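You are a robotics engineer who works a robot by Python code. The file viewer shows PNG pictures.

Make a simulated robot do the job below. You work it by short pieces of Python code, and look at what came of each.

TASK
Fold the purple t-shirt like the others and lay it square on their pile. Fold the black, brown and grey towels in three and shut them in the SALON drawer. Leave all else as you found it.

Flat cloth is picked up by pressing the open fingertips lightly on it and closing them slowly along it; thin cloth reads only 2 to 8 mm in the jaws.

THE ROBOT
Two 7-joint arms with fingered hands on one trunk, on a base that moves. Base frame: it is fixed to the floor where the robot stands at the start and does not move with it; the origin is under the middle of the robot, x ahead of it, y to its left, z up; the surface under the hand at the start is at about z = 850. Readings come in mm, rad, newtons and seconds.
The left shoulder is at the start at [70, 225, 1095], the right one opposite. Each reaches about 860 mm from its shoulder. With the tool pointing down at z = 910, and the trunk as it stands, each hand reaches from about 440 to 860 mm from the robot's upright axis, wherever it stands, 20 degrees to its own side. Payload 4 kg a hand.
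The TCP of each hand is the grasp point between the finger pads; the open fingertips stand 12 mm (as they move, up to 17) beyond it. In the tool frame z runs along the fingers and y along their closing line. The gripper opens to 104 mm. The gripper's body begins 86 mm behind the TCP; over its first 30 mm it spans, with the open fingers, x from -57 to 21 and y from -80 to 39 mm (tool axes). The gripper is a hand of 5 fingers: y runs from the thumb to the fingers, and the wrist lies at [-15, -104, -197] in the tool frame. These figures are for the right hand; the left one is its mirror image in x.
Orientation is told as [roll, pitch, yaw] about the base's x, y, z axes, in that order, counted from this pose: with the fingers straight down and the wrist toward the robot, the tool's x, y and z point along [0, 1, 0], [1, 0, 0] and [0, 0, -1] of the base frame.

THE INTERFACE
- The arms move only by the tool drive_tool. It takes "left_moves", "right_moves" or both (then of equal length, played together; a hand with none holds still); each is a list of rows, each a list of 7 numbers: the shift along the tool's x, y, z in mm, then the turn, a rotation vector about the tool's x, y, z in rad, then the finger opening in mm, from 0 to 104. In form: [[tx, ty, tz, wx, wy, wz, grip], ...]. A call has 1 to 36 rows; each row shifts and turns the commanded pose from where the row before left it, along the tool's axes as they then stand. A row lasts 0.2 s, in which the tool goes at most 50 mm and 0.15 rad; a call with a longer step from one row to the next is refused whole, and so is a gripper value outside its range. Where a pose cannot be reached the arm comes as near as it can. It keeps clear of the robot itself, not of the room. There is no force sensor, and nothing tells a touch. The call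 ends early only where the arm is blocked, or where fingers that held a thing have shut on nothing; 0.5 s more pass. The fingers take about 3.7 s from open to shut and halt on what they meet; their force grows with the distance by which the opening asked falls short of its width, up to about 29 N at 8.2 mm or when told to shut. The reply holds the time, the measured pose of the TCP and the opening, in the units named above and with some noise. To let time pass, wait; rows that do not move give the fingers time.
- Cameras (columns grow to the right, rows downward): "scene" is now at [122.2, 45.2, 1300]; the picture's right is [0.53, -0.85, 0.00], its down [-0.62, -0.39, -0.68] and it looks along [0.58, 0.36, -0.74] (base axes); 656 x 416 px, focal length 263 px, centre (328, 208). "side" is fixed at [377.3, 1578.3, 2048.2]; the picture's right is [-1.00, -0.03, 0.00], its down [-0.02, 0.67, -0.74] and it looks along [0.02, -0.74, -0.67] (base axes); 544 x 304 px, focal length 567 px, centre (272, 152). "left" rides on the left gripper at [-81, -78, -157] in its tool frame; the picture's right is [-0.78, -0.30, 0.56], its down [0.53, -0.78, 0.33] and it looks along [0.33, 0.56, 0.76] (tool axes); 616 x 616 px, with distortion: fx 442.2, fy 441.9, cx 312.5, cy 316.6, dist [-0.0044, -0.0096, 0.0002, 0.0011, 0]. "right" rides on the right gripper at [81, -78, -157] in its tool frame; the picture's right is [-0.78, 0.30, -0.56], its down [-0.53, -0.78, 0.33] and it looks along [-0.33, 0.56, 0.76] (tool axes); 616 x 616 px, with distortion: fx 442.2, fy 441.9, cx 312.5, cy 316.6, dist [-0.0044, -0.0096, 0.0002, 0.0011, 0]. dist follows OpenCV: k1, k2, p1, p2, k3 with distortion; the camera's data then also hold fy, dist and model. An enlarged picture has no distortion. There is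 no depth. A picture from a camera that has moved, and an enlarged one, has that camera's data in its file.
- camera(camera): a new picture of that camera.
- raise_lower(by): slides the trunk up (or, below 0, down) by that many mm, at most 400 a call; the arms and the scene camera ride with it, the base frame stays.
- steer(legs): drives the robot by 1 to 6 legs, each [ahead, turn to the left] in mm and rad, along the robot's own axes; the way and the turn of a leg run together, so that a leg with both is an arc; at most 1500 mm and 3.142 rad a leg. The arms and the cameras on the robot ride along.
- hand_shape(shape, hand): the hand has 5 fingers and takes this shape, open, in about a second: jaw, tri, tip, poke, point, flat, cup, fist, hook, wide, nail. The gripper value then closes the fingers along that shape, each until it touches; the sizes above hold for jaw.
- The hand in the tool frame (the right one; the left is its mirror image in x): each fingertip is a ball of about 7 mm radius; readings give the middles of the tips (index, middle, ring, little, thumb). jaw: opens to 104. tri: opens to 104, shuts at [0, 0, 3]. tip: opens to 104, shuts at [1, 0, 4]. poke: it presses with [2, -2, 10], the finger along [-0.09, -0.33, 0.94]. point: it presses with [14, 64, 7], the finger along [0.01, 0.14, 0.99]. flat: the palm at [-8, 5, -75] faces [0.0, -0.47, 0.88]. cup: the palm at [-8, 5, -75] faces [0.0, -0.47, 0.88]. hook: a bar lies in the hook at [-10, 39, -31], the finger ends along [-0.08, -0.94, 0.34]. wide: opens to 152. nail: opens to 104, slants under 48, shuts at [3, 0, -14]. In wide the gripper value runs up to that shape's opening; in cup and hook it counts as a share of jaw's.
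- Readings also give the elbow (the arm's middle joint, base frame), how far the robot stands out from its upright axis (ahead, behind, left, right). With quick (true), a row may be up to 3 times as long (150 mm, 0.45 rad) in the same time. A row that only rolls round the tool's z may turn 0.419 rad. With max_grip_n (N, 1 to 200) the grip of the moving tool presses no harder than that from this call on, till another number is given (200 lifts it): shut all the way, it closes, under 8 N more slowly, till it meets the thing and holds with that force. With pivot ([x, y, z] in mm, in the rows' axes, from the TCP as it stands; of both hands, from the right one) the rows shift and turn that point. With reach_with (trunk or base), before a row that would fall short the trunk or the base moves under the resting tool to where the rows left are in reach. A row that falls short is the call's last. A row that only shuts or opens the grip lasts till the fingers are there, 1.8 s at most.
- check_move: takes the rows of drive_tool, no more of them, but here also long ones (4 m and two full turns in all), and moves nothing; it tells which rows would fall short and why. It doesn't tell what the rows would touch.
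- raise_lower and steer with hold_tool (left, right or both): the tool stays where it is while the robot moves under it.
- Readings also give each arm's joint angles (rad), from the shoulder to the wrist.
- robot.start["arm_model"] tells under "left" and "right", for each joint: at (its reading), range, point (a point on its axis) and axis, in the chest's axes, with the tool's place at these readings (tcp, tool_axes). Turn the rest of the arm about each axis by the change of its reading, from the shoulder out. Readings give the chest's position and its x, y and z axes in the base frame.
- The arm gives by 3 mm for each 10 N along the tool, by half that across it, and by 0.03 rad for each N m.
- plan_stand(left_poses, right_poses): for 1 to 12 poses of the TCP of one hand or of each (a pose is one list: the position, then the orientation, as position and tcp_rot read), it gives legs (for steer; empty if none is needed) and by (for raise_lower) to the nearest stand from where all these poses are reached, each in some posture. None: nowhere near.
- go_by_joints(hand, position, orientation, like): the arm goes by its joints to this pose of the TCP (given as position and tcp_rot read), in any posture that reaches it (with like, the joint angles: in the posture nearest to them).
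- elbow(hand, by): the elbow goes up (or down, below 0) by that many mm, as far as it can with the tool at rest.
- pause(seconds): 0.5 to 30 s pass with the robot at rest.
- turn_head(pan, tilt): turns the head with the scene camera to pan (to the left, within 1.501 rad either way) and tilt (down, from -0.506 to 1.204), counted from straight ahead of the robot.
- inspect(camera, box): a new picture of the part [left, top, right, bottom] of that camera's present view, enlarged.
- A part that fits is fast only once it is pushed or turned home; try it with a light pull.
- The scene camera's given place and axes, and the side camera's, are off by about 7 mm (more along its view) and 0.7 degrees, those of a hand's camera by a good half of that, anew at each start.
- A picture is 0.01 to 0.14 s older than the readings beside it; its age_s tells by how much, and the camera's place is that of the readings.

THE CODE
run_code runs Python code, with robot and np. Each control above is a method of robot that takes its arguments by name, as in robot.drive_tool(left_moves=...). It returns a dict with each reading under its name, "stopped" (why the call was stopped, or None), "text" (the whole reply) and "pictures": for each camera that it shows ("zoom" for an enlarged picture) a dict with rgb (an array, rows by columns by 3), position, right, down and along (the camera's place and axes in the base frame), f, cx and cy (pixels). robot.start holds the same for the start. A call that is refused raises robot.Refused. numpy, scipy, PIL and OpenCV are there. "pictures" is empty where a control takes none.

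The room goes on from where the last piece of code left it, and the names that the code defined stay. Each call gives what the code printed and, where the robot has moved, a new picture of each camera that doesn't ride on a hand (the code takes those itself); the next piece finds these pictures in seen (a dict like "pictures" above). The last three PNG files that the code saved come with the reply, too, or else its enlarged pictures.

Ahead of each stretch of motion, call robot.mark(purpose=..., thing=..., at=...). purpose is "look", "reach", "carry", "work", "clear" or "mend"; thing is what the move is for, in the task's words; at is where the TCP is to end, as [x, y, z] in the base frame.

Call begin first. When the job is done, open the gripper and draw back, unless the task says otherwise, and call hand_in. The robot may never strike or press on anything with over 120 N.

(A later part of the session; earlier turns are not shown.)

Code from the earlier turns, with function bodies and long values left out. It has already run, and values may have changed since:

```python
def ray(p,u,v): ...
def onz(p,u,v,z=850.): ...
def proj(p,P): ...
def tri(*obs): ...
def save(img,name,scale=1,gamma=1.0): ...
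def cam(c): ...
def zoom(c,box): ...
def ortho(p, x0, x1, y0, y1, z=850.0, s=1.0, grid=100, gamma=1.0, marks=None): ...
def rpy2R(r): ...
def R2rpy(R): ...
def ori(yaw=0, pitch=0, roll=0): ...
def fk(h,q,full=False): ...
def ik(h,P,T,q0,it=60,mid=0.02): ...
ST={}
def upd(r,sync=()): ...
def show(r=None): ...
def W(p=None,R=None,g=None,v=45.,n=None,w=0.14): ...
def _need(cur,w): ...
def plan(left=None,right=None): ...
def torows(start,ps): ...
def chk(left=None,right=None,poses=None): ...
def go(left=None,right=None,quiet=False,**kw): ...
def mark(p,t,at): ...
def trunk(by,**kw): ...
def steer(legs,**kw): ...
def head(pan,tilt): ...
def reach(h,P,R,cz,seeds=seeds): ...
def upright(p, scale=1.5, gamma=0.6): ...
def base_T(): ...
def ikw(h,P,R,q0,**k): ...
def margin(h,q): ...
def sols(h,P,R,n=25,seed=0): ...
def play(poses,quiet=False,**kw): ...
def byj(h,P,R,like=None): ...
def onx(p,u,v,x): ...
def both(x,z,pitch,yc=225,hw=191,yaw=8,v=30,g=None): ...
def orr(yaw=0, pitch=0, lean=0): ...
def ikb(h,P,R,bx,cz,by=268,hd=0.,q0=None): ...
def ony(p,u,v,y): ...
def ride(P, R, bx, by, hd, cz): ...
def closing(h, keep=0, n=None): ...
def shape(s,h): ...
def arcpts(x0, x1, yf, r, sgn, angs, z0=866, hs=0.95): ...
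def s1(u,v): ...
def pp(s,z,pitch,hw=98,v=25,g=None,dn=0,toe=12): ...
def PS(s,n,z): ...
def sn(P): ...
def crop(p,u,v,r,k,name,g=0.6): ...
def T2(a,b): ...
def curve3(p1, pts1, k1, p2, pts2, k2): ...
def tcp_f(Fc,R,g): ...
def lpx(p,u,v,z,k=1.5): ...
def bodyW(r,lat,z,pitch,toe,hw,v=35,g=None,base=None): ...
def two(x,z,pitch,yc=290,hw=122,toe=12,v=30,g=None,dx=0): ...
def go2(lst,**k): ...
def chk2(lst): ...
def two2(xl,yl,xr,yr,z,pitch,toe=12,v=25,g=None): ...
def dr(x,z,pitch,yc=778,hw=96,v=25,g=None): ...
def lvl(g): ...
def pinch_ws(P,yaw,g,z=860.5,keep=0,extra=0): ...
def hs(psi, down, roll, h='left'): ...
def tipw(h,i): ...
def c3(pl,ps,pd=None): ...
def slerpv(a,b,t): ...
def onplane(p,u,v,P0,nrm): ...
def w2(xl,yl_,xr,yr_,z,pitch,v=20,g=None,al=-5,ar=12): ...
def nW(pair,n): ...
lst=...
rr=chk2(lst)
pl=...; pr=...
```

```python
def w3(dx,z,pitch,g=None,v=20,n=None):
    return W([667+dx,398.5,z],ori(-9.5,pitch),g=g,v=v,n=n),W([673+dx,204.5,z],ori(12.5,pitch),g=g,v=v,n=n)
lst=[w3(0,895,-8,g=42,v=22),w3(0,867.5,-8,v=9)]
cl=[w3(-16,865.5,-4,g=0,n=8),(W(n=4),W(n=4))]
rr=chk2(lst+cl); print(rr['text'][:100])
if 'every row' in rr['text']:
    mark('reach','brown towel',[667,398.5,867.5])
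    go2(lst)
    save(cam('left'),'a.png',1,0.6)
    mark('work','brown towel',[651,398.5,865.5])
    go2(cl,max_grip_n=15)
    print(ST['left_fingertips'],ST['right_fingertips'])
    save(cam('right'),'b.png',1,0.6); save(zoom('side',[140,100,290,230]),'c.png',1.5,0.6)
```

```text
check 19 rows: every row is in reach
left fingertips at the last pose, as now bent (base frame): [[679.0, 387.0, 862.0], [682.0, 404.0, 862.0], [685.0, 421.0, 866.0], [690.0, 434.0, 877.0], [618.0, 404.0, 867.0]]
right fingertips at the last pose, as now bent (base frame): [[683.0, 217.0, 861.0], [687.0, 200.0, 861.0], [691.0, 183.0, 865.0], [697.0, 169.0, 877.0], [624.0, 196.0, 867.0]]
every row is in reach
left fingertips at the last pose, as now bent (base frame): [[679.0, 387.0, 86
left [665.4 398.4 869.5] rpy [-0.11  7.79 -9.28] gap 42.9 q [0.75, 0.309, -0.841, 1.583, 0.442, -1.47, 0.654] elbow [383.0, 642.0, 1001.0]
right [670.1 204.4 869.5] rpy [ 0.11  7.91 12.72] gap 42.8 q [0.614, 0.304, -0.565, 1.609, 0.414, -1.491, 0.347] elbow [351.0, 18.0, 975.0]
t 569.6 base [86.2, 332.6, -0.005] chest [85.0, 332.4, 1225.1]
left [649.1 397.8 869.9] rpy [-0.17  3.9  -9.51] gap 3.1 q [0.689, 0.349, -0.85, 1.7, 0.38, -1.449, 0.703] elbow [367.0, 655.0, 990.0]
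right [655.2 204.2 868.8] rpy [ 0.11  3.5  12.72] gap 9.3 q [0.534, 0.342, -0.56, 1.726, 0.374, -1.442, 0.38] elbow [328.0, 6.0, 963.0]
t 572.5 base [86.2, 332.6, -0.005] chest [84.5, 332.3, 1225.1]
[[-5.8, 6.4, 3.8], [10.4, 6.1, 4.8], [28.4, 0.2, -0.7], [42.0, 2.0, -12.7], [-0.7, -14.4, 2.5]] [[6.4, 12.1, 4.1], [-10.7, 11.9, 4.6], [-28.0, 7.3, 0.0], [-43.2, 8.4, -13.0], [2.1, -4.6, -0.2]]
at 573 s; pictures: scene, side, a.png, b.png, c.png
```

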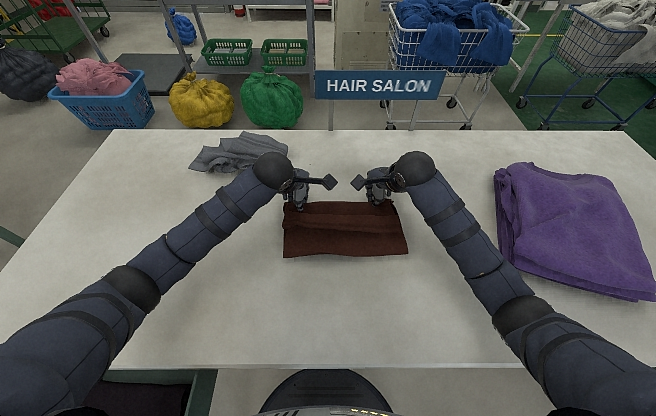

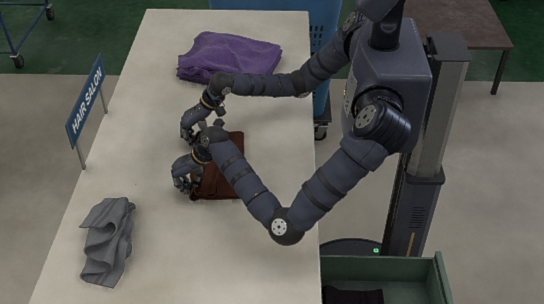

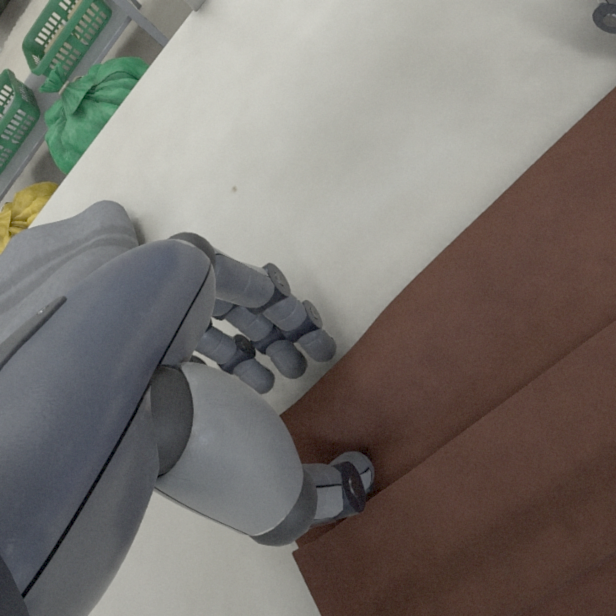

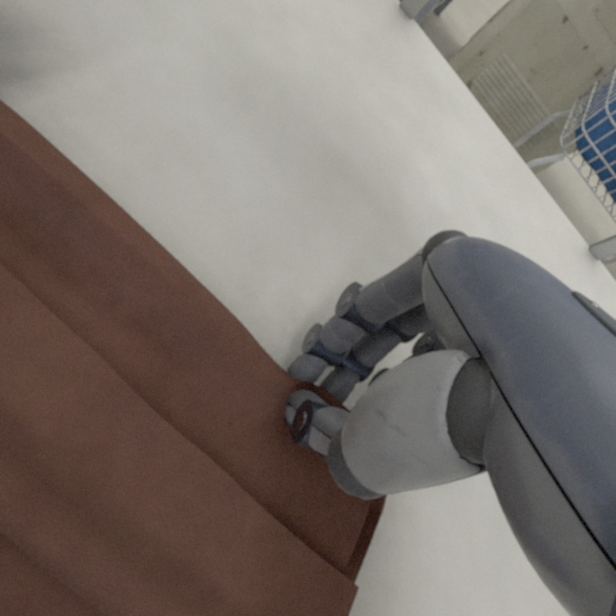

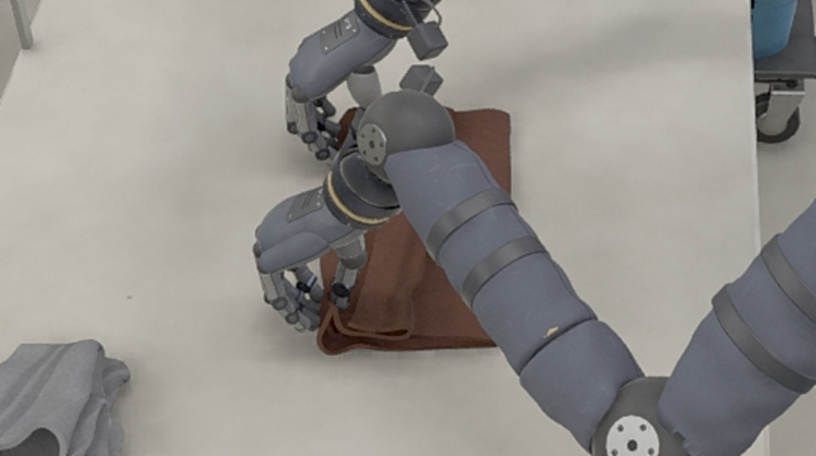

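```python
mark('carry','brown towel',[632,398.5,925])
go2([w3(-18,885,-2,v=9),w3(-35,925,6,v=15)])
print(ST['left_fingertips'],ST['right_fingertips'])
save(cam('left'),'a.png',1,0.6);save(cam('right'),'b.png',1,0.6); save(zoom('side',[165,150,255,215]),'c.png',1.5,0.6)
```

```text
left [630.2 398.6 927.1] rpy [-0.17 -6.19 -9.4 ] gap 0.0 q [0.67, 0.421, -0.85, 1.957, 0.279, -1.496, 0.792] elbow [358.0, 677.0, 992.0]
right [635.1 203.9 926.8] rpy [-0.29 -6.07 12.49] gap 6.0 q [0.478, 0.396, -0.524, 1.984, 0.316, -1.47, 0.442] elbow [310.0, -12.0, 959.0]
t 574.5 base [86.2, 332.6, -0.005] chest [84.8, 332.6, 1224.4]
[[-7.1, 5.9, 5.7], [10.8, 6.0, 6.0], [28.4, 0.2, -0.7], [42.0, 2.0, -12.7], [-2.3, -12.8, 3.1]] [[5.5, 13.2, 5.3], [-11.3, 11.9, 3.3], [-27.5, 5.3, -0.4], [-42.5, 6.7, -12.3], [1.5, -4.2, 1.3]]
at 575 s; pictures: scene, side, a.png, b.png, c.png
```

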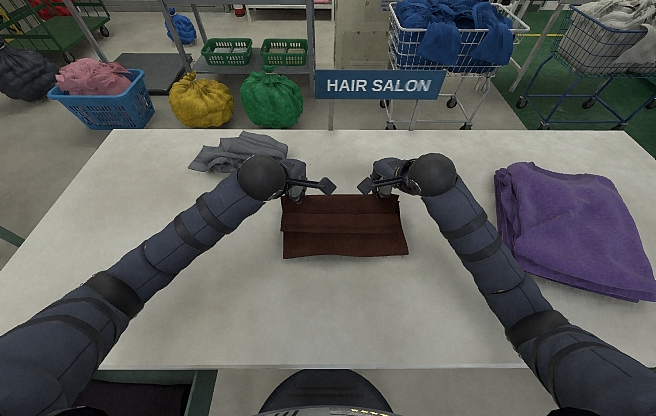

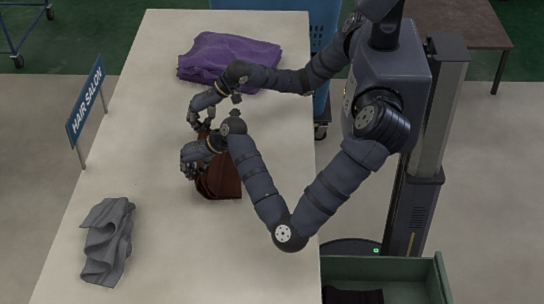

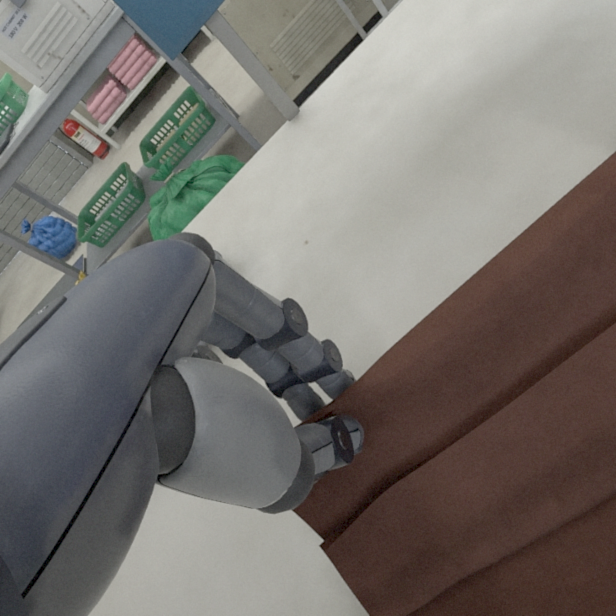

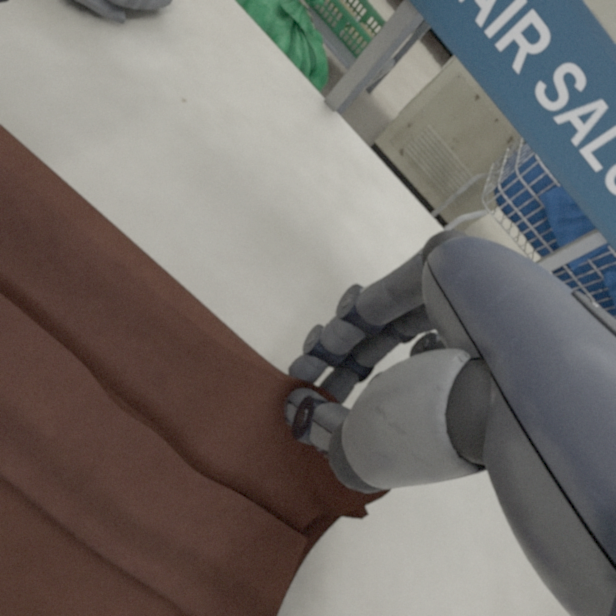

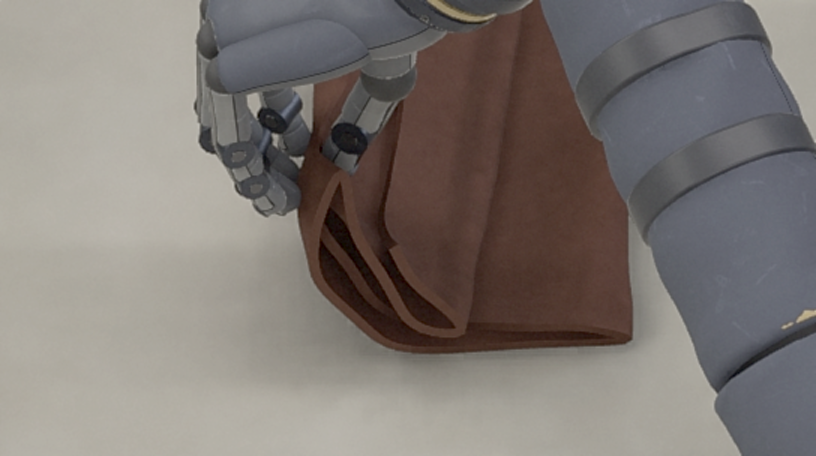

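```python
lst=[w3(-55,985,14,v=18),w3(-62,1035,22,v=18),(W([610,410,1075],ori(-11,28),v=18),W([610,216,1075],ori(11,28),v=18))]
rr=chk2(lst); print(rr['text'][:100])
if 'every row' in rr['text']:
    mark('carry','brown towel',[610,410,1075])
    go2(lst)
    print(ST['left_fingertips'],ST['right_fingertips'])
    save(zoom('scene',[220,100,480,300]),'a.png',1.3,0.6);save(cam('right'),'b.png',1,0.6); save(zoom('side',[150,90,290,220]),'c.png',1.5,0.6)
```

```text
check 10 rows: every row is in reach
left fingertips at the last pose, as now bent (base frame): [[614.0, 401.0, 1075.0], [618.0, 418.0, 1074.0], [613.0, 438.0, 1077.0], [612.0, 452.0, 1088.0], [598.0, 410.0, 1068.0]]
right fingertips at the last pose, as now bent (base frame): [[620.0, 224.0, 1078.0], [621.0, 207.0, 1078.0], [617.0, 190.0, 1079.0], [616.0, 173.0, 1091.0], [604.0, 217.0, 1074.0]]
every row is in reach
left fingertips at the last pose, as now bent (base frame): [[614.0, 401.0, 10
left [ 607.7  410.1 1076.6] rpy [  0.23 -28.02 -10.77] gap 0.0 q [0.744, 0.492, -0.773, 2.327, 0.157, -1.585, 0.822] elbow [368.0, 700.0, 1016.0]
right [ 607.1  215.3 1076.1] rpy [ -0.11 -28.07  11.29] gap 5.2 q [0.529, 0.394, -0.473, 2.36, 0.175, -1.553, 0.525] elbow [324.0, -12.0, 968.0]
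t 577.1 base [86.2, 332.6, -0.005] chest [85.2, 332.6, 1224.8]
[[-4.2, 7.0, 4.4], [13.7, 5.7, 6.4], [28.4, 0.2, -0.7], [42.0, 2.0, -12.7], [-1.0, -13.0, 2.8]] [[5.5, 13.2, 5.3], [-11.5, 10.6, 5.2], [-27.1, 4.5, 0.2], [-42.5, 6.7, -12.3], [2.0, -2.8, 1.5]]
at 578 s; pictures: scene, side, a.png, b.png, c.png
```

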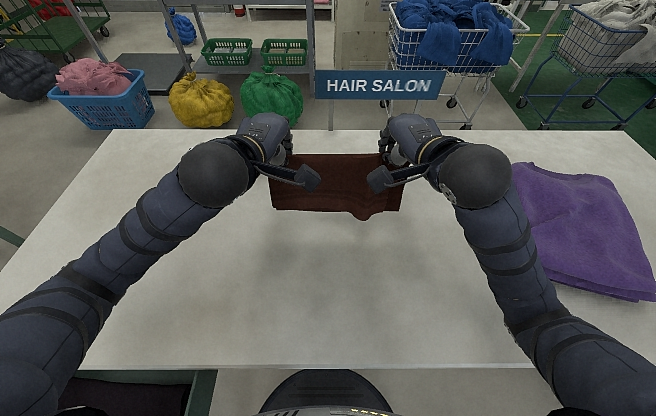

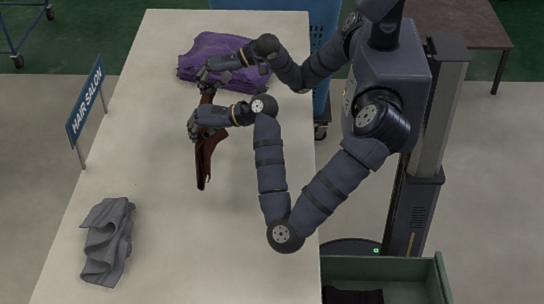

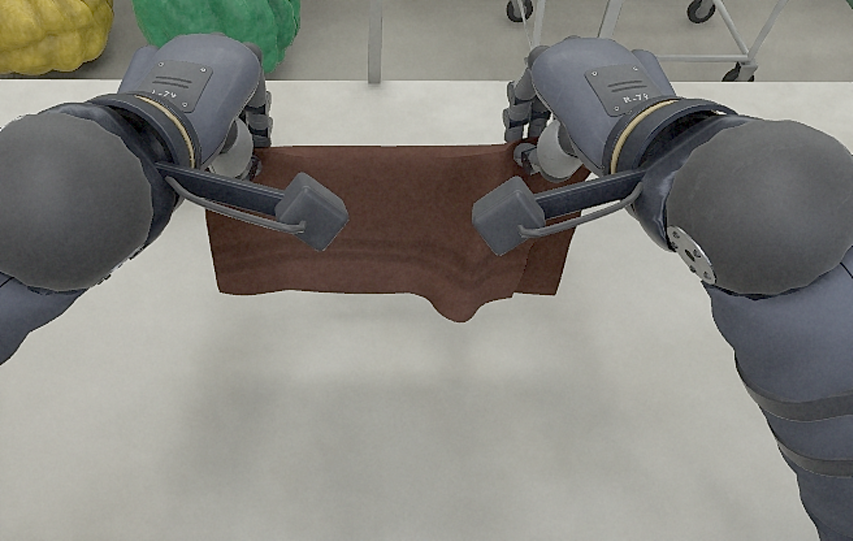

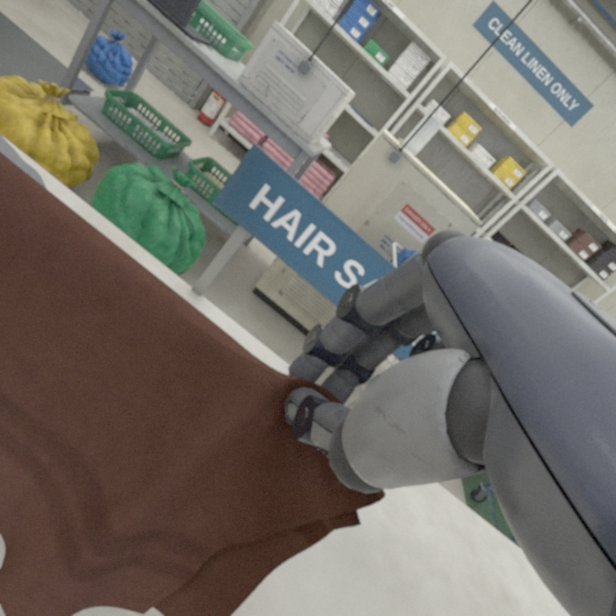

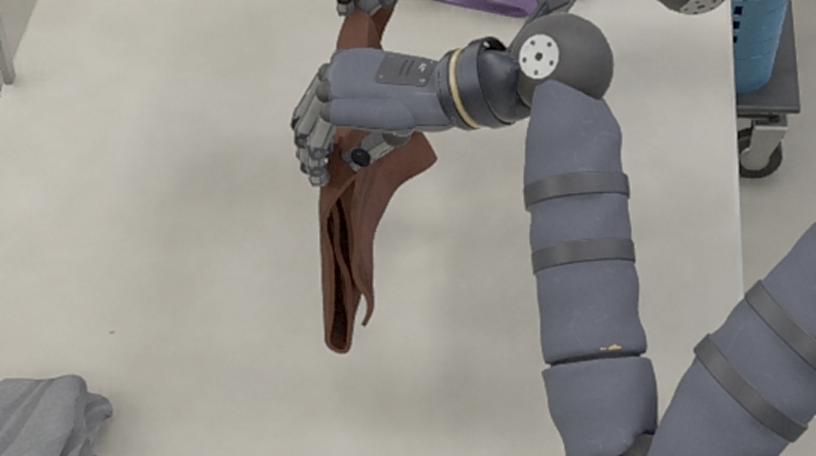

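```python
mark('carry','brown towel',[170,830,1075])
r=steer([[-45,0],[-310,-0.95],[-235,-0.27],[0,1.37]]); print(r['stopped'])
head(0,1.1)
print(ST['left_fingertips'],ST['right_fingertips'])
p=cam('scene'); save(p,'a.png',2,0.5)
```

```text
left [ 175.6  821.3 1077. ] rpy [  0.29 -28.07  -3.5 ] gap 0.0 q [0.744, 0.49, -0.771, 2.328, 0.154, -1.585, 0.819] elbow [-99.0, 1078.0, 1015.0]
right [ 200.6  628.7 1076.3] rpy [ -0.23 -28.07  18.79] gap 5.0 q [0.529, 0.391, -0.475, 2.358, 0.171, -1.552, 0.524] elbow [-51.0, 367.0, 968.0]
t 586.2 base [-331.7, 676.7, 0.127] chest [-332.4, 677.2, 1224.8]
None
[[-4.2, 7.0, 4.4], [12.6, 4.6, 6.5], [28.4, 0.2, -0.7], [42.0, 2.0, -12.7], [-1.0, -13.0, 2.8]] [[5.5, 13.2, 5.3], [-11.5, 9.3, 3.9], [-27.1, 4.5, 0.2], [-43.4, 6.1, -12.7], [2.8, -4.3, 1.5]]
at 587 s; pictures: scene, side, a.png
```

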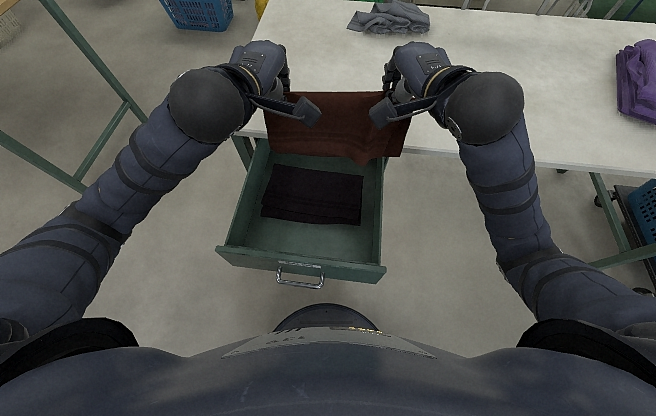

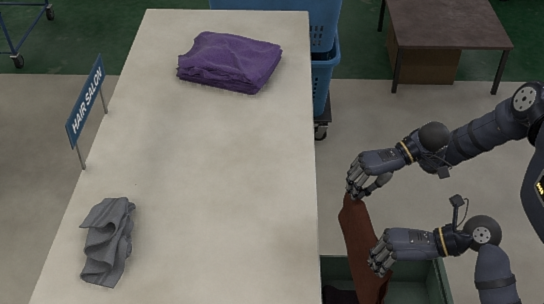

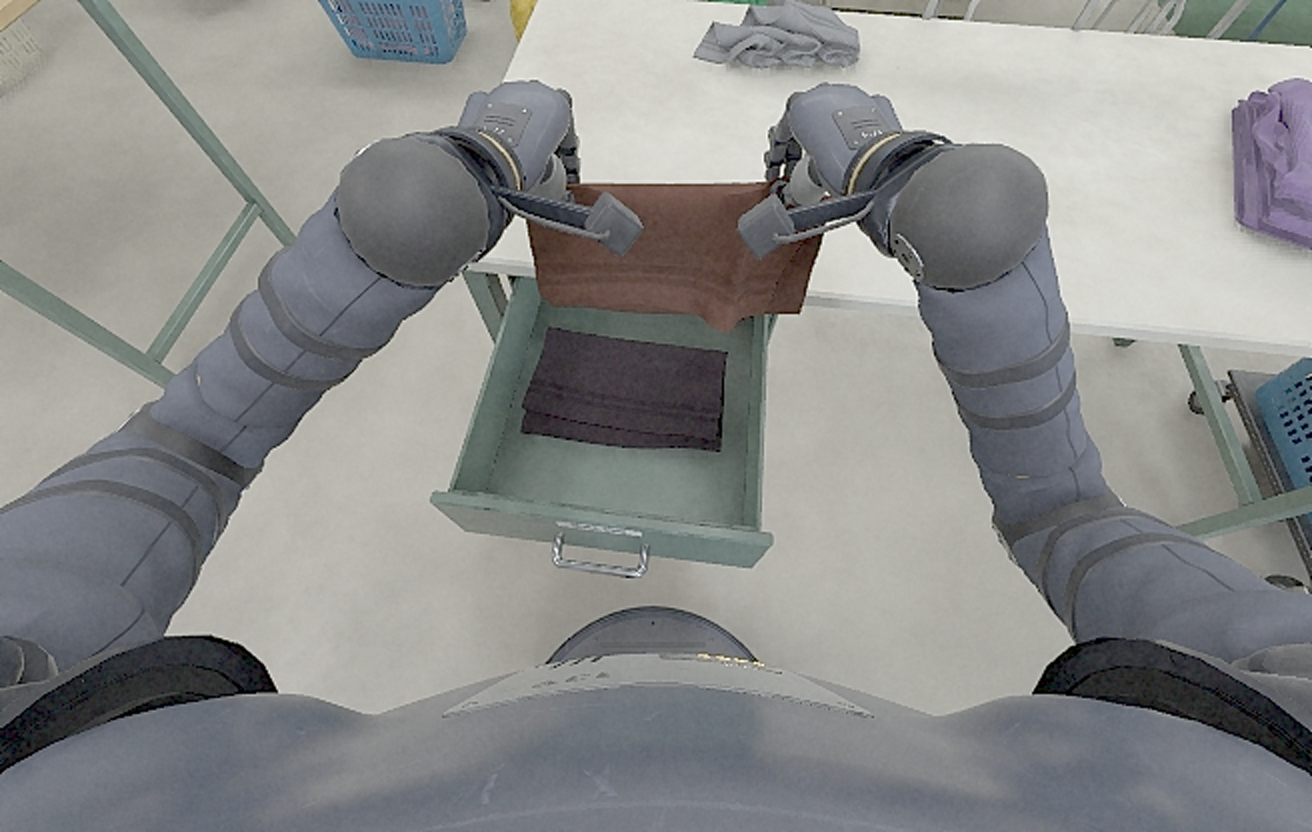

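```python
k=dict(yc=782,hw=97)
lst=[dr(112,1010,22,**k),dr(82,920,12,v=22,**k),dr(94,876,10,v=12,**k),dr(162,810,14,v=18,**k),dr(224,748,18,v=15,**k)]
rr=chk2(lst); print(rr['text'][:100])
if 'every row' in rr['text']:
    mark('carry','brown towel',[224,879,748])
    go2(lst)
    print(ST['left_fingertips'],ST['right_fingertips'])
    p=cam('scene'); save(ortho(p,-60,380,570,1000,725,2,50,0.5),'a.png',1,1); save(cam('left'),'b.png',1,0.5); save(cam('right'),'c.png',1,0.5)
```

```text
check 26 rows: every row is in reach
left fingertips at the last pose, as now bent (base frame): [[231.0, 873.0, 745.0], [233.0, 890.0, 743.0], [230.0, 906.0, 747.0], [231.0, 920.0, 760.0], [213.0, 880.0, 741.0]]
right fingertips at the last pose, as now bent (base frame): [[236.0, 694.0, 747.0], [236.0, 677.0, 747.0], [233.0, 660.0, 749.0], [235.0, 644.0, 761.0], [220.0, 687.0, 746.0]]
every row is in reach
left fingertips at the last pose, as now bent (base frame): [[231.0, 873.0, 74
left [224.3 879.  748.2] rpy [ -0.17 -17.88 -11.97] gap 0.0 q [0.361, 0.534, -0.819, 1.555, 0.112, -0.583, 0.646] elbow [-196.0, 1077.0, 957.0]
right [224.6 685.1 747.7] rpy [ -0.17 -17.99  12.32] gap 4.8 q [0.279, 0.286, -0.824, 1.588, -0.347, -0.899, 0.969] elbow [-125.0, 396.0, 920.0]
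t 593.3 base [-331.8, 676.7, 0.125] chest [-332.6, 677.1, 1224.9]
[[-7.0, 6.3, 5.3], [12.0, 4.5, 6.2], [28.4, 0.2, -0.7], [42.0, 2.0, -12.7], [-3.1, -14.6, 3.6]] [[6.2, 12.1, 5.6], [-11.5, 9.3, 3.9], [-27.1, 4.5, 0.2], [-43.4, 6.1, -12.7], [2.8, -4.3, 1.5]]
at 593 s; pictures: scene, side, a.png, b.png, c.png
```

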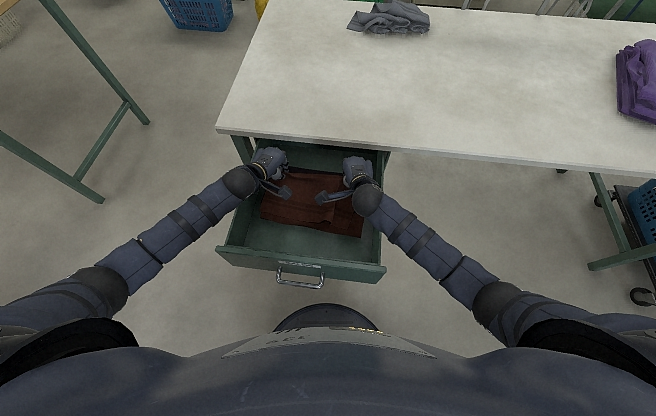

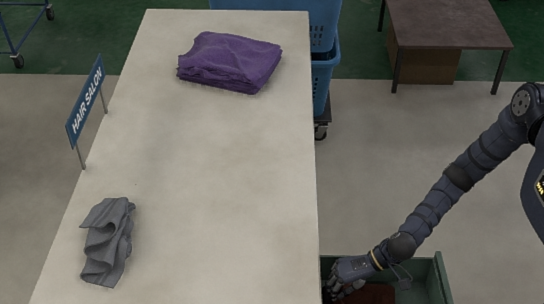

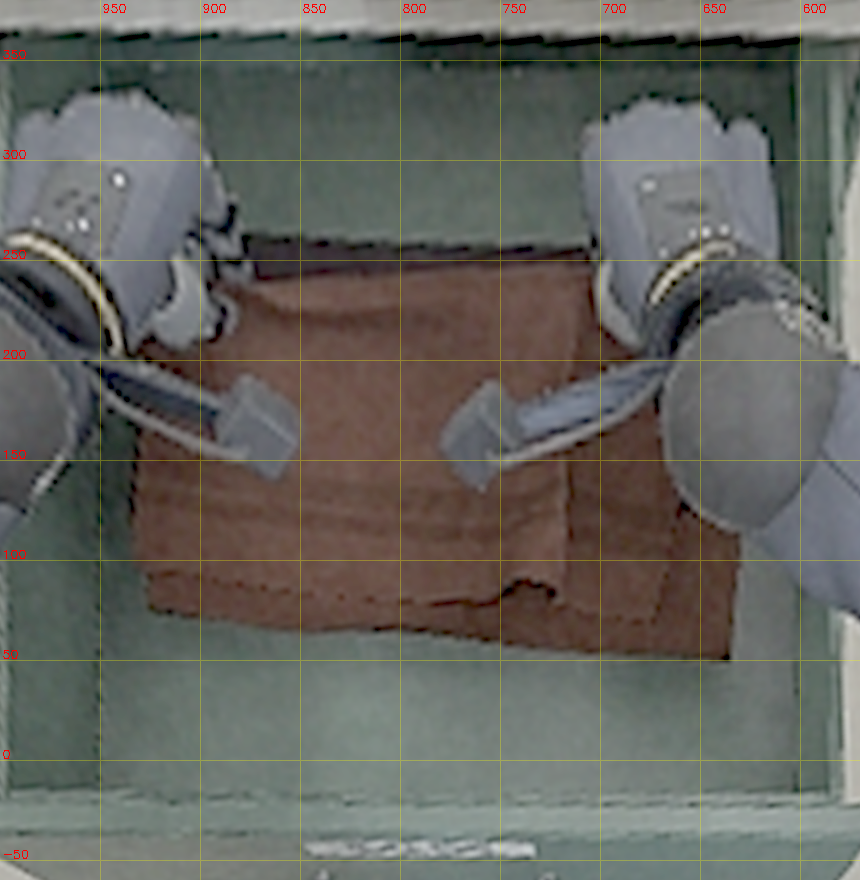

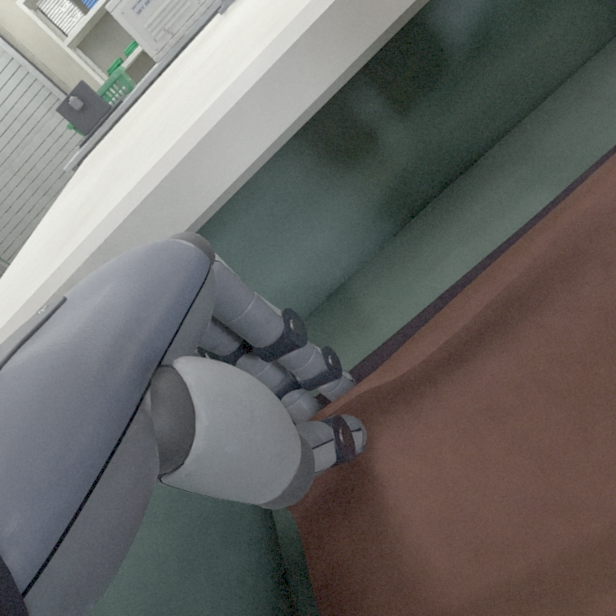

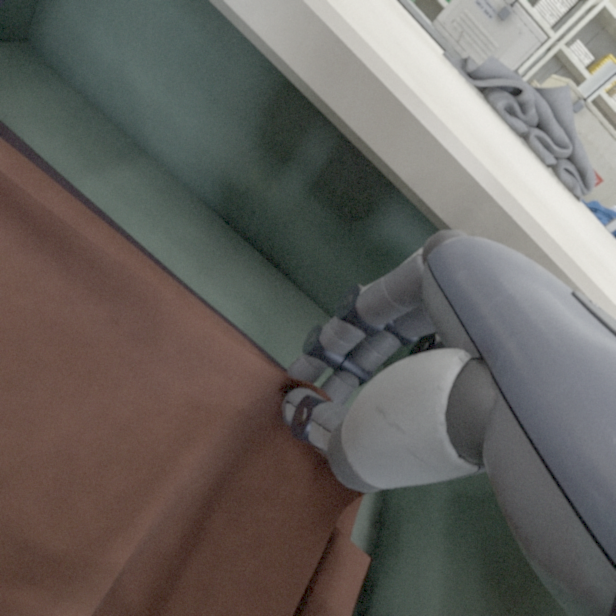

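```python
lst=[nW(dr(232,750,18,g=34,**k),6),dr(228,790,18,v=15,**k),dr(180,855,18,v=25,**k)]
rr=chk2(lst); print(rr['text'][:100])
if 'every row' in rr['text']:
    mark('clear','brown towel',[180,879,855])
    go2(lst)
    p=cam('scene'); save(ortho(p,-60,380,570,1000,725,2,50,0.5),'a.png',1,1); save(zoom('scene',[240,150,400,260]),'b.png',1.5,0.5); pr=cam('right'); save(pr,'c.png',1.5,0.5)
```

```text
check 13 rows: every row is in reach
left fingertips at the last pose, as now bent (base frame): [[186.0, 871.0, 852.0], [188.0, 889.0, 850.0], [186.0, 906.0, 854.0], [187.0, 920.0, 866.0], [168.0, 878.0, 846.0]]
right fingertips at the last pose, as now bent (base frame): [[191.0, 694.0, 854.0], [192.0, 676.0, 854.0], [189.0, 659.0, 856.0], [191.0, 643.0, 868.0], [176.0, 687.0, 853.0]]
every row is in reach
left fingertips at the last pose, as now bent (base frame): [[186.0, 871.0, 85
left [180.5 878.7 854.4] rpy [ -0.11 -17.99 -11.92] gap 32.9 q [0.356, 0.703, -0.777, 1.983, 0.197, -0.885, 0.695] elbow [-213.0, 1123.0, 986.0]
right [180.3 684.8 854.9] rpy [ -0.17 -17.99  12.32] gap 31.9 q [0.272, 0.337, -0.815, 1.997, -0.257, -1.25, 0.845] elbow [-126.0, 380.0, 924.0]
t 596.5 base [-331.8, 676.7, 0.125] chest [-332.1, 677.0, 1225.0]
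at 596 s; pictures: scene, side, a.png, b.png, c.png
```

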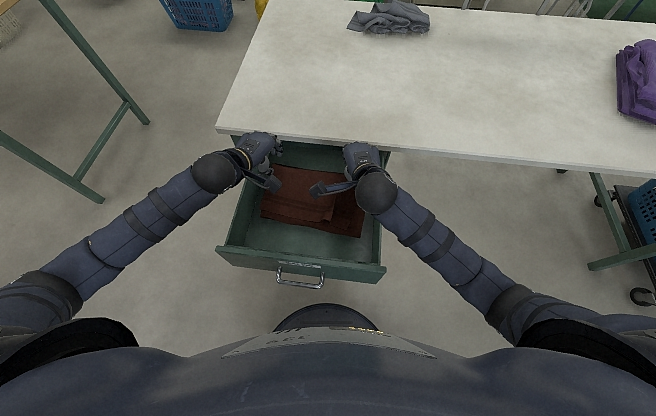

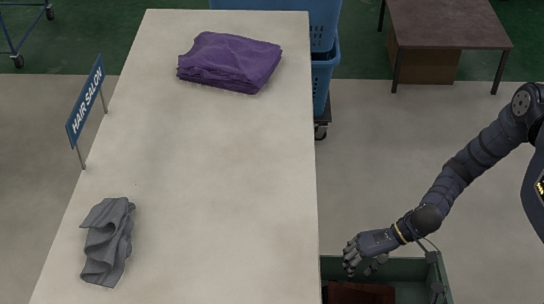

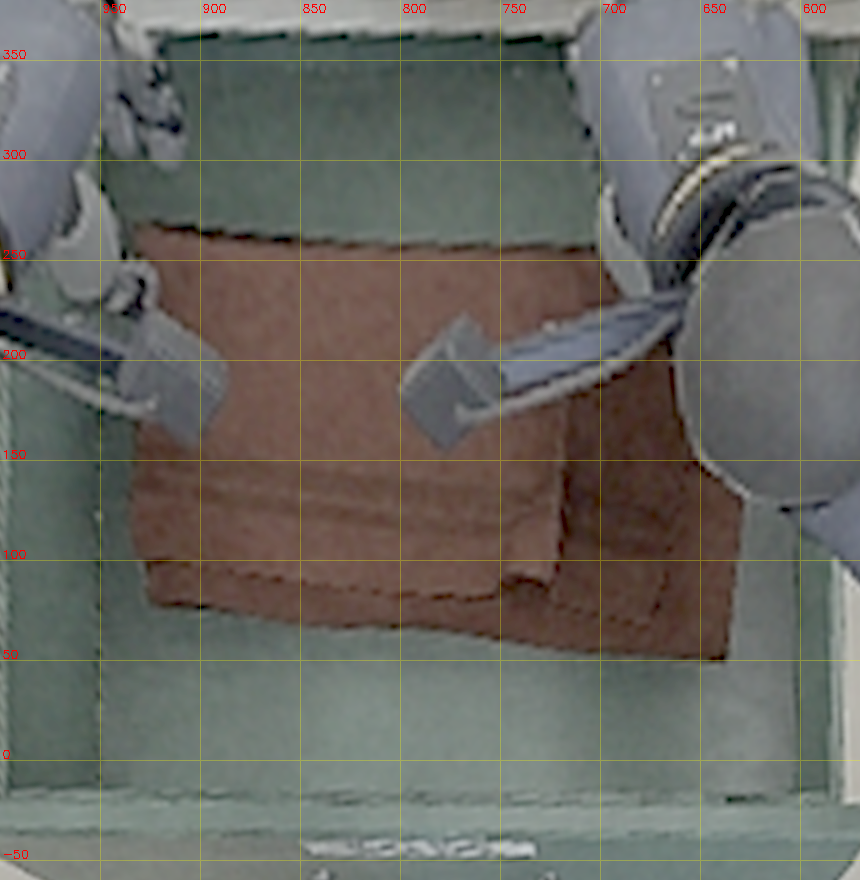

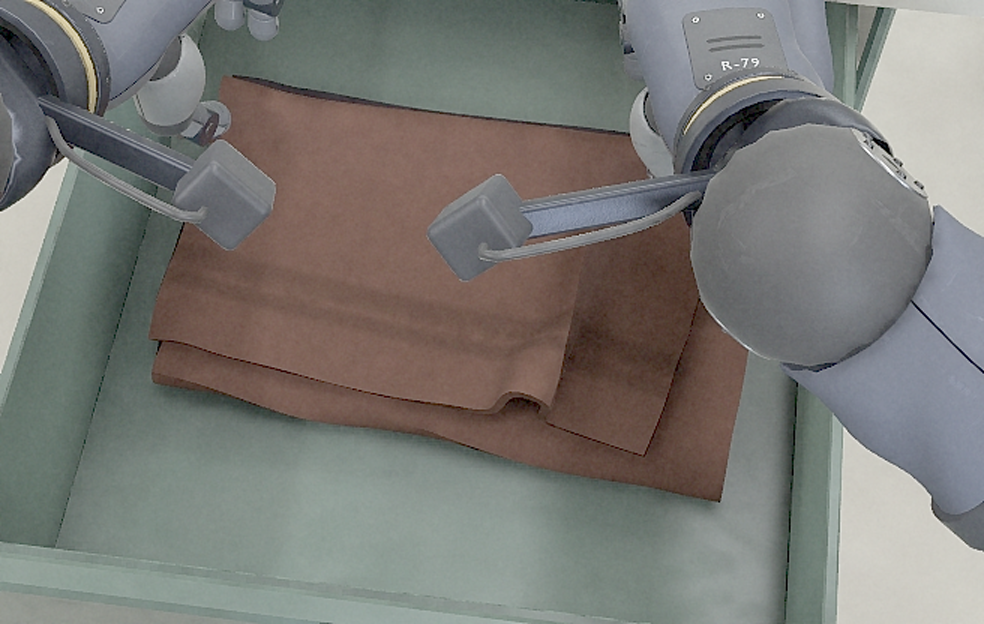

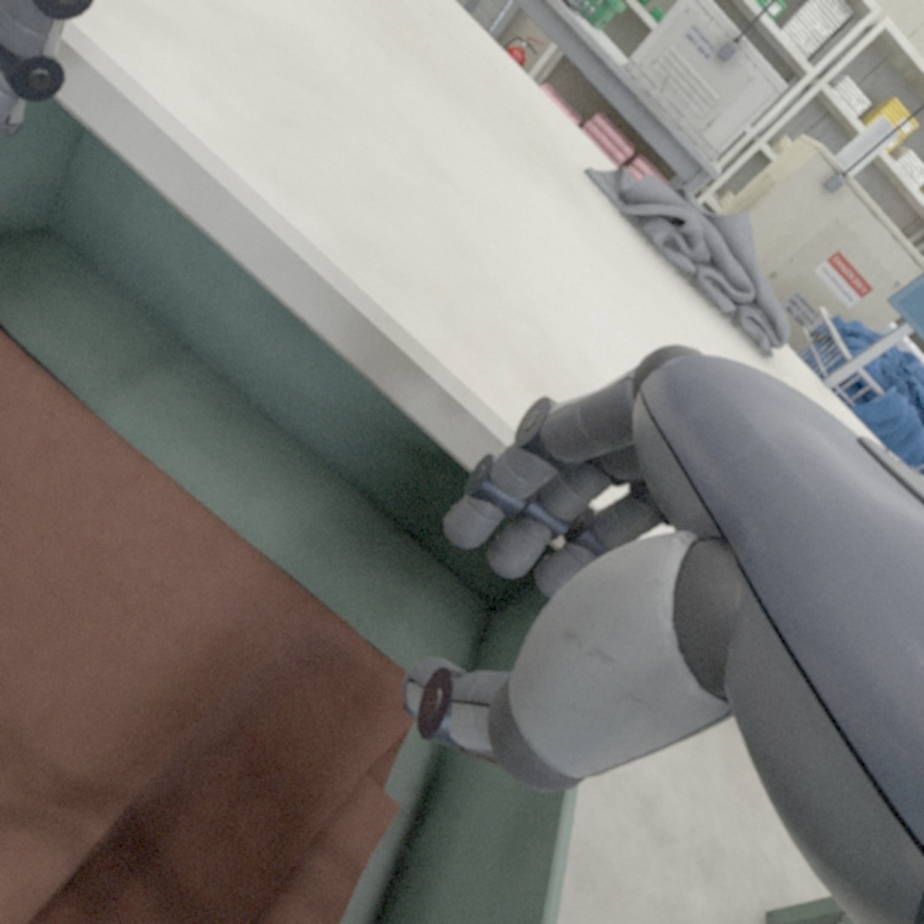

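```python
zs=zoom('side',[315,250,415,304]); save(zs,'a.png',1.6,0.5)
zc=zoom('scene',[300,190,380,250]); save(zc,'b.png',1.5,0.5)
pl=cam('left'); save(pl,'c.png',1.5,0.5)
print(zs['rgb'].shape,zc['rgb'].shape)
```

```text
(304, 544, 3) (416, 656, 3)
at 596 s; pictures: a.png, b.png, c.png
```

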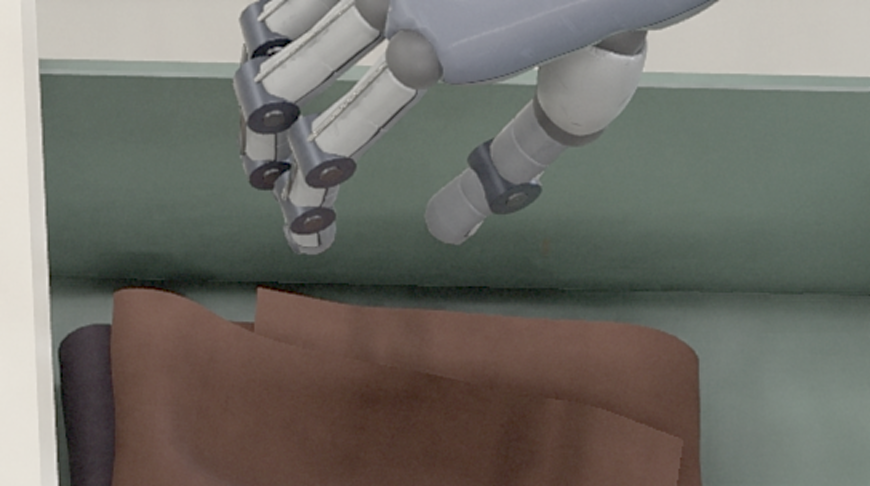

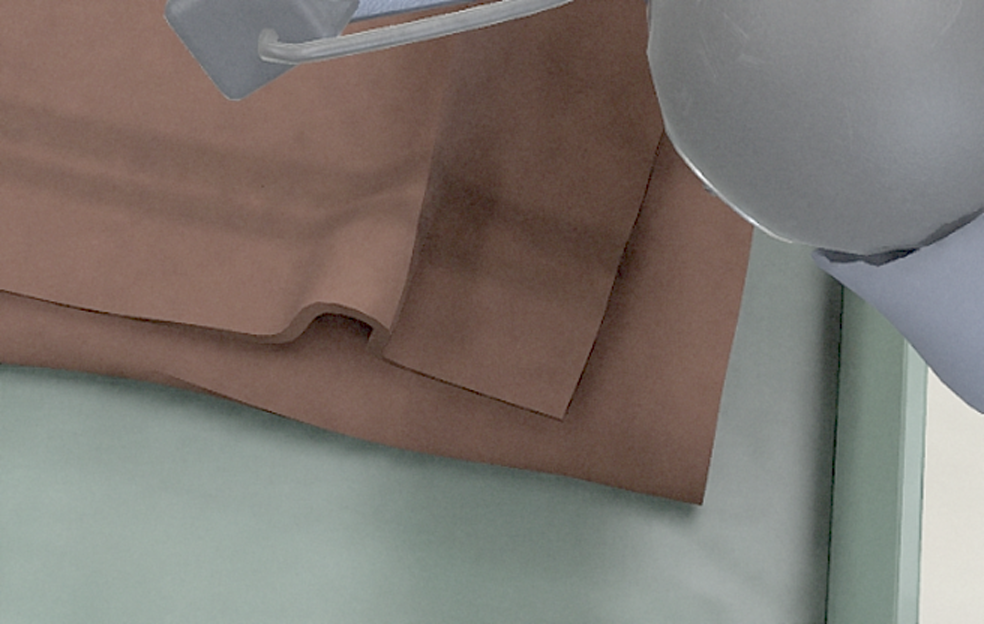

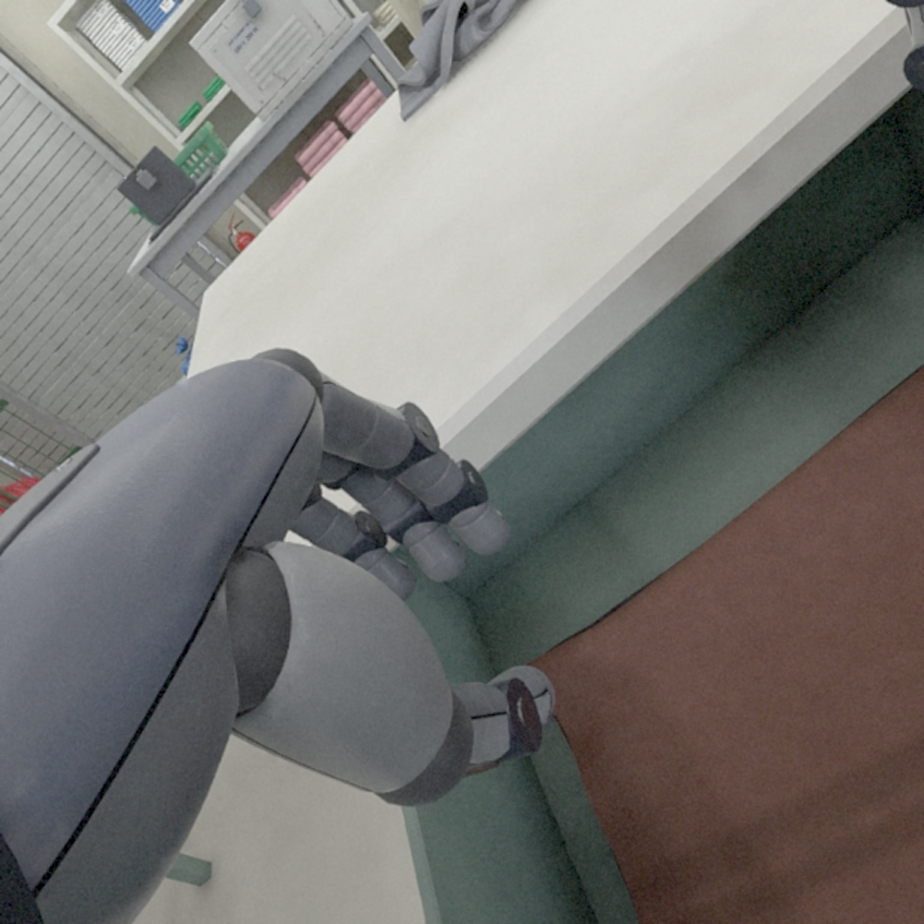

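```python
print(tri((zs,682/1.6,438/1.6),(zc,565/1.5,416/1.5)))
print(tri((zs,699/1.6,360/1.6),(zc,703/1.5,500/1.5)))
print(tri((zs,259/1.6,289/1.6),(pr,400/1.5,806/1.5)))
# floor line of right wall as a calibration
for z in (690,700): print(onz(zs,800/1.6,295/1.6,z).round(),onz(zc,832/1.5,500/1.5,z).round(), onz(pr,488/1.5,610/1.5,z).round())
```

```text
(array([ 70.45, 675.32, 710.83]), [3.5, 3.5])
(array([ 57.16, 634.7 , 694.44]), [3.4, 3.4])
(array([199.36, 619.4 , 713.33]), [6.8, 6.8])
[ 18. 608. 690.] [ 66. 596. 690.] [368. 593. 690.]
[ 20. 616. 700.] [ 62. 598. 700.] [357. 598. 700.]
at 596 s; pictures: none, as the robot has not moved
```

```python
Rw=[W([118,700,775],ori(12,6),v=25),W([110,700,729],ori(12,3),v=12),W([106,671,728],ori(12,3),v=7),W([106,674,765],ori(12,5),v=15),W([150,680,860],ori(12,18),v=30)]
rr=chk(None,Rw); print(rr['text'][:100])
if 'every row' in rr['text']:
    mark('mend','brown towel',[106,671,728])
    go(None,Rw[:3])
    save(cam('right'),'c.png',1,0.5)
    mark('clear','brown towel',[150,680,860])
    go(None,Rw[3:])
    p=cam('scene'); save(zoom('scene',[240,150,400,260]),'a.png',1.5,0.5); zs=zoom('side',[315,250,415,304]); save(zs,'b.png',1.6,0.5)
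```

```text
check 21 rows: every row is in reach
right fingertips at the last pose, as now bent (base frame): [[172.0, 691.0, 864.0], [176.0, 674.0, 864.0], [178.0, 658.0, 867.0], [179.0, 642.0, 879.0], [128.0, 675.0, 849.0]]
every row is in reach
right fingertips at the last pose, as now bent (base frame): [[172.0, 691.0, 8
left [180.  878.7 854.7] rpy [ -0.11 -17.99 -11.97] gap 32.9 q [0.358, 0.705, -0.777, 1.984, 0.199, -0.885, 0.693] elbow [-213.0, 1123.0, 986.0]
right [106.5 671.3 728.3] rpy [ 0.11 -3.09 12.09] gap 33.9 q [0.136, 0.358, -0.873, 1.841, -0.199, -1.18, 0.909] elbow [-168.0, 369.0, 915.0]
t 599.7 base [-331.8, 676.7, 0.125] chest [-332.7, 676.9, 1224.8]
left [180.  878.8 854.6] rpy [ -0.17 -17.99 -11.92] gap 32.9 q [0.358, 0.705, -0.777, 1.986, 0.199, -0.887, 0.693] elbow [-213.0, 1124.0, 984.9]
right [150.2 680.2 860.8] rpy [ -0.11 -18.11  12.09] gap 33.8 q [0.223, 0.365, -0.841, 2.096, -0.297, -1.304, 0.866] elbow [-141.0, 370.0, 921.0]
t 601.6 base [-331.8, 676.7, 0.127] chest [-332.6, 677.3, 1224.2]
at 602 s; pictures: scene, side, c.png, a.png, b.png
```

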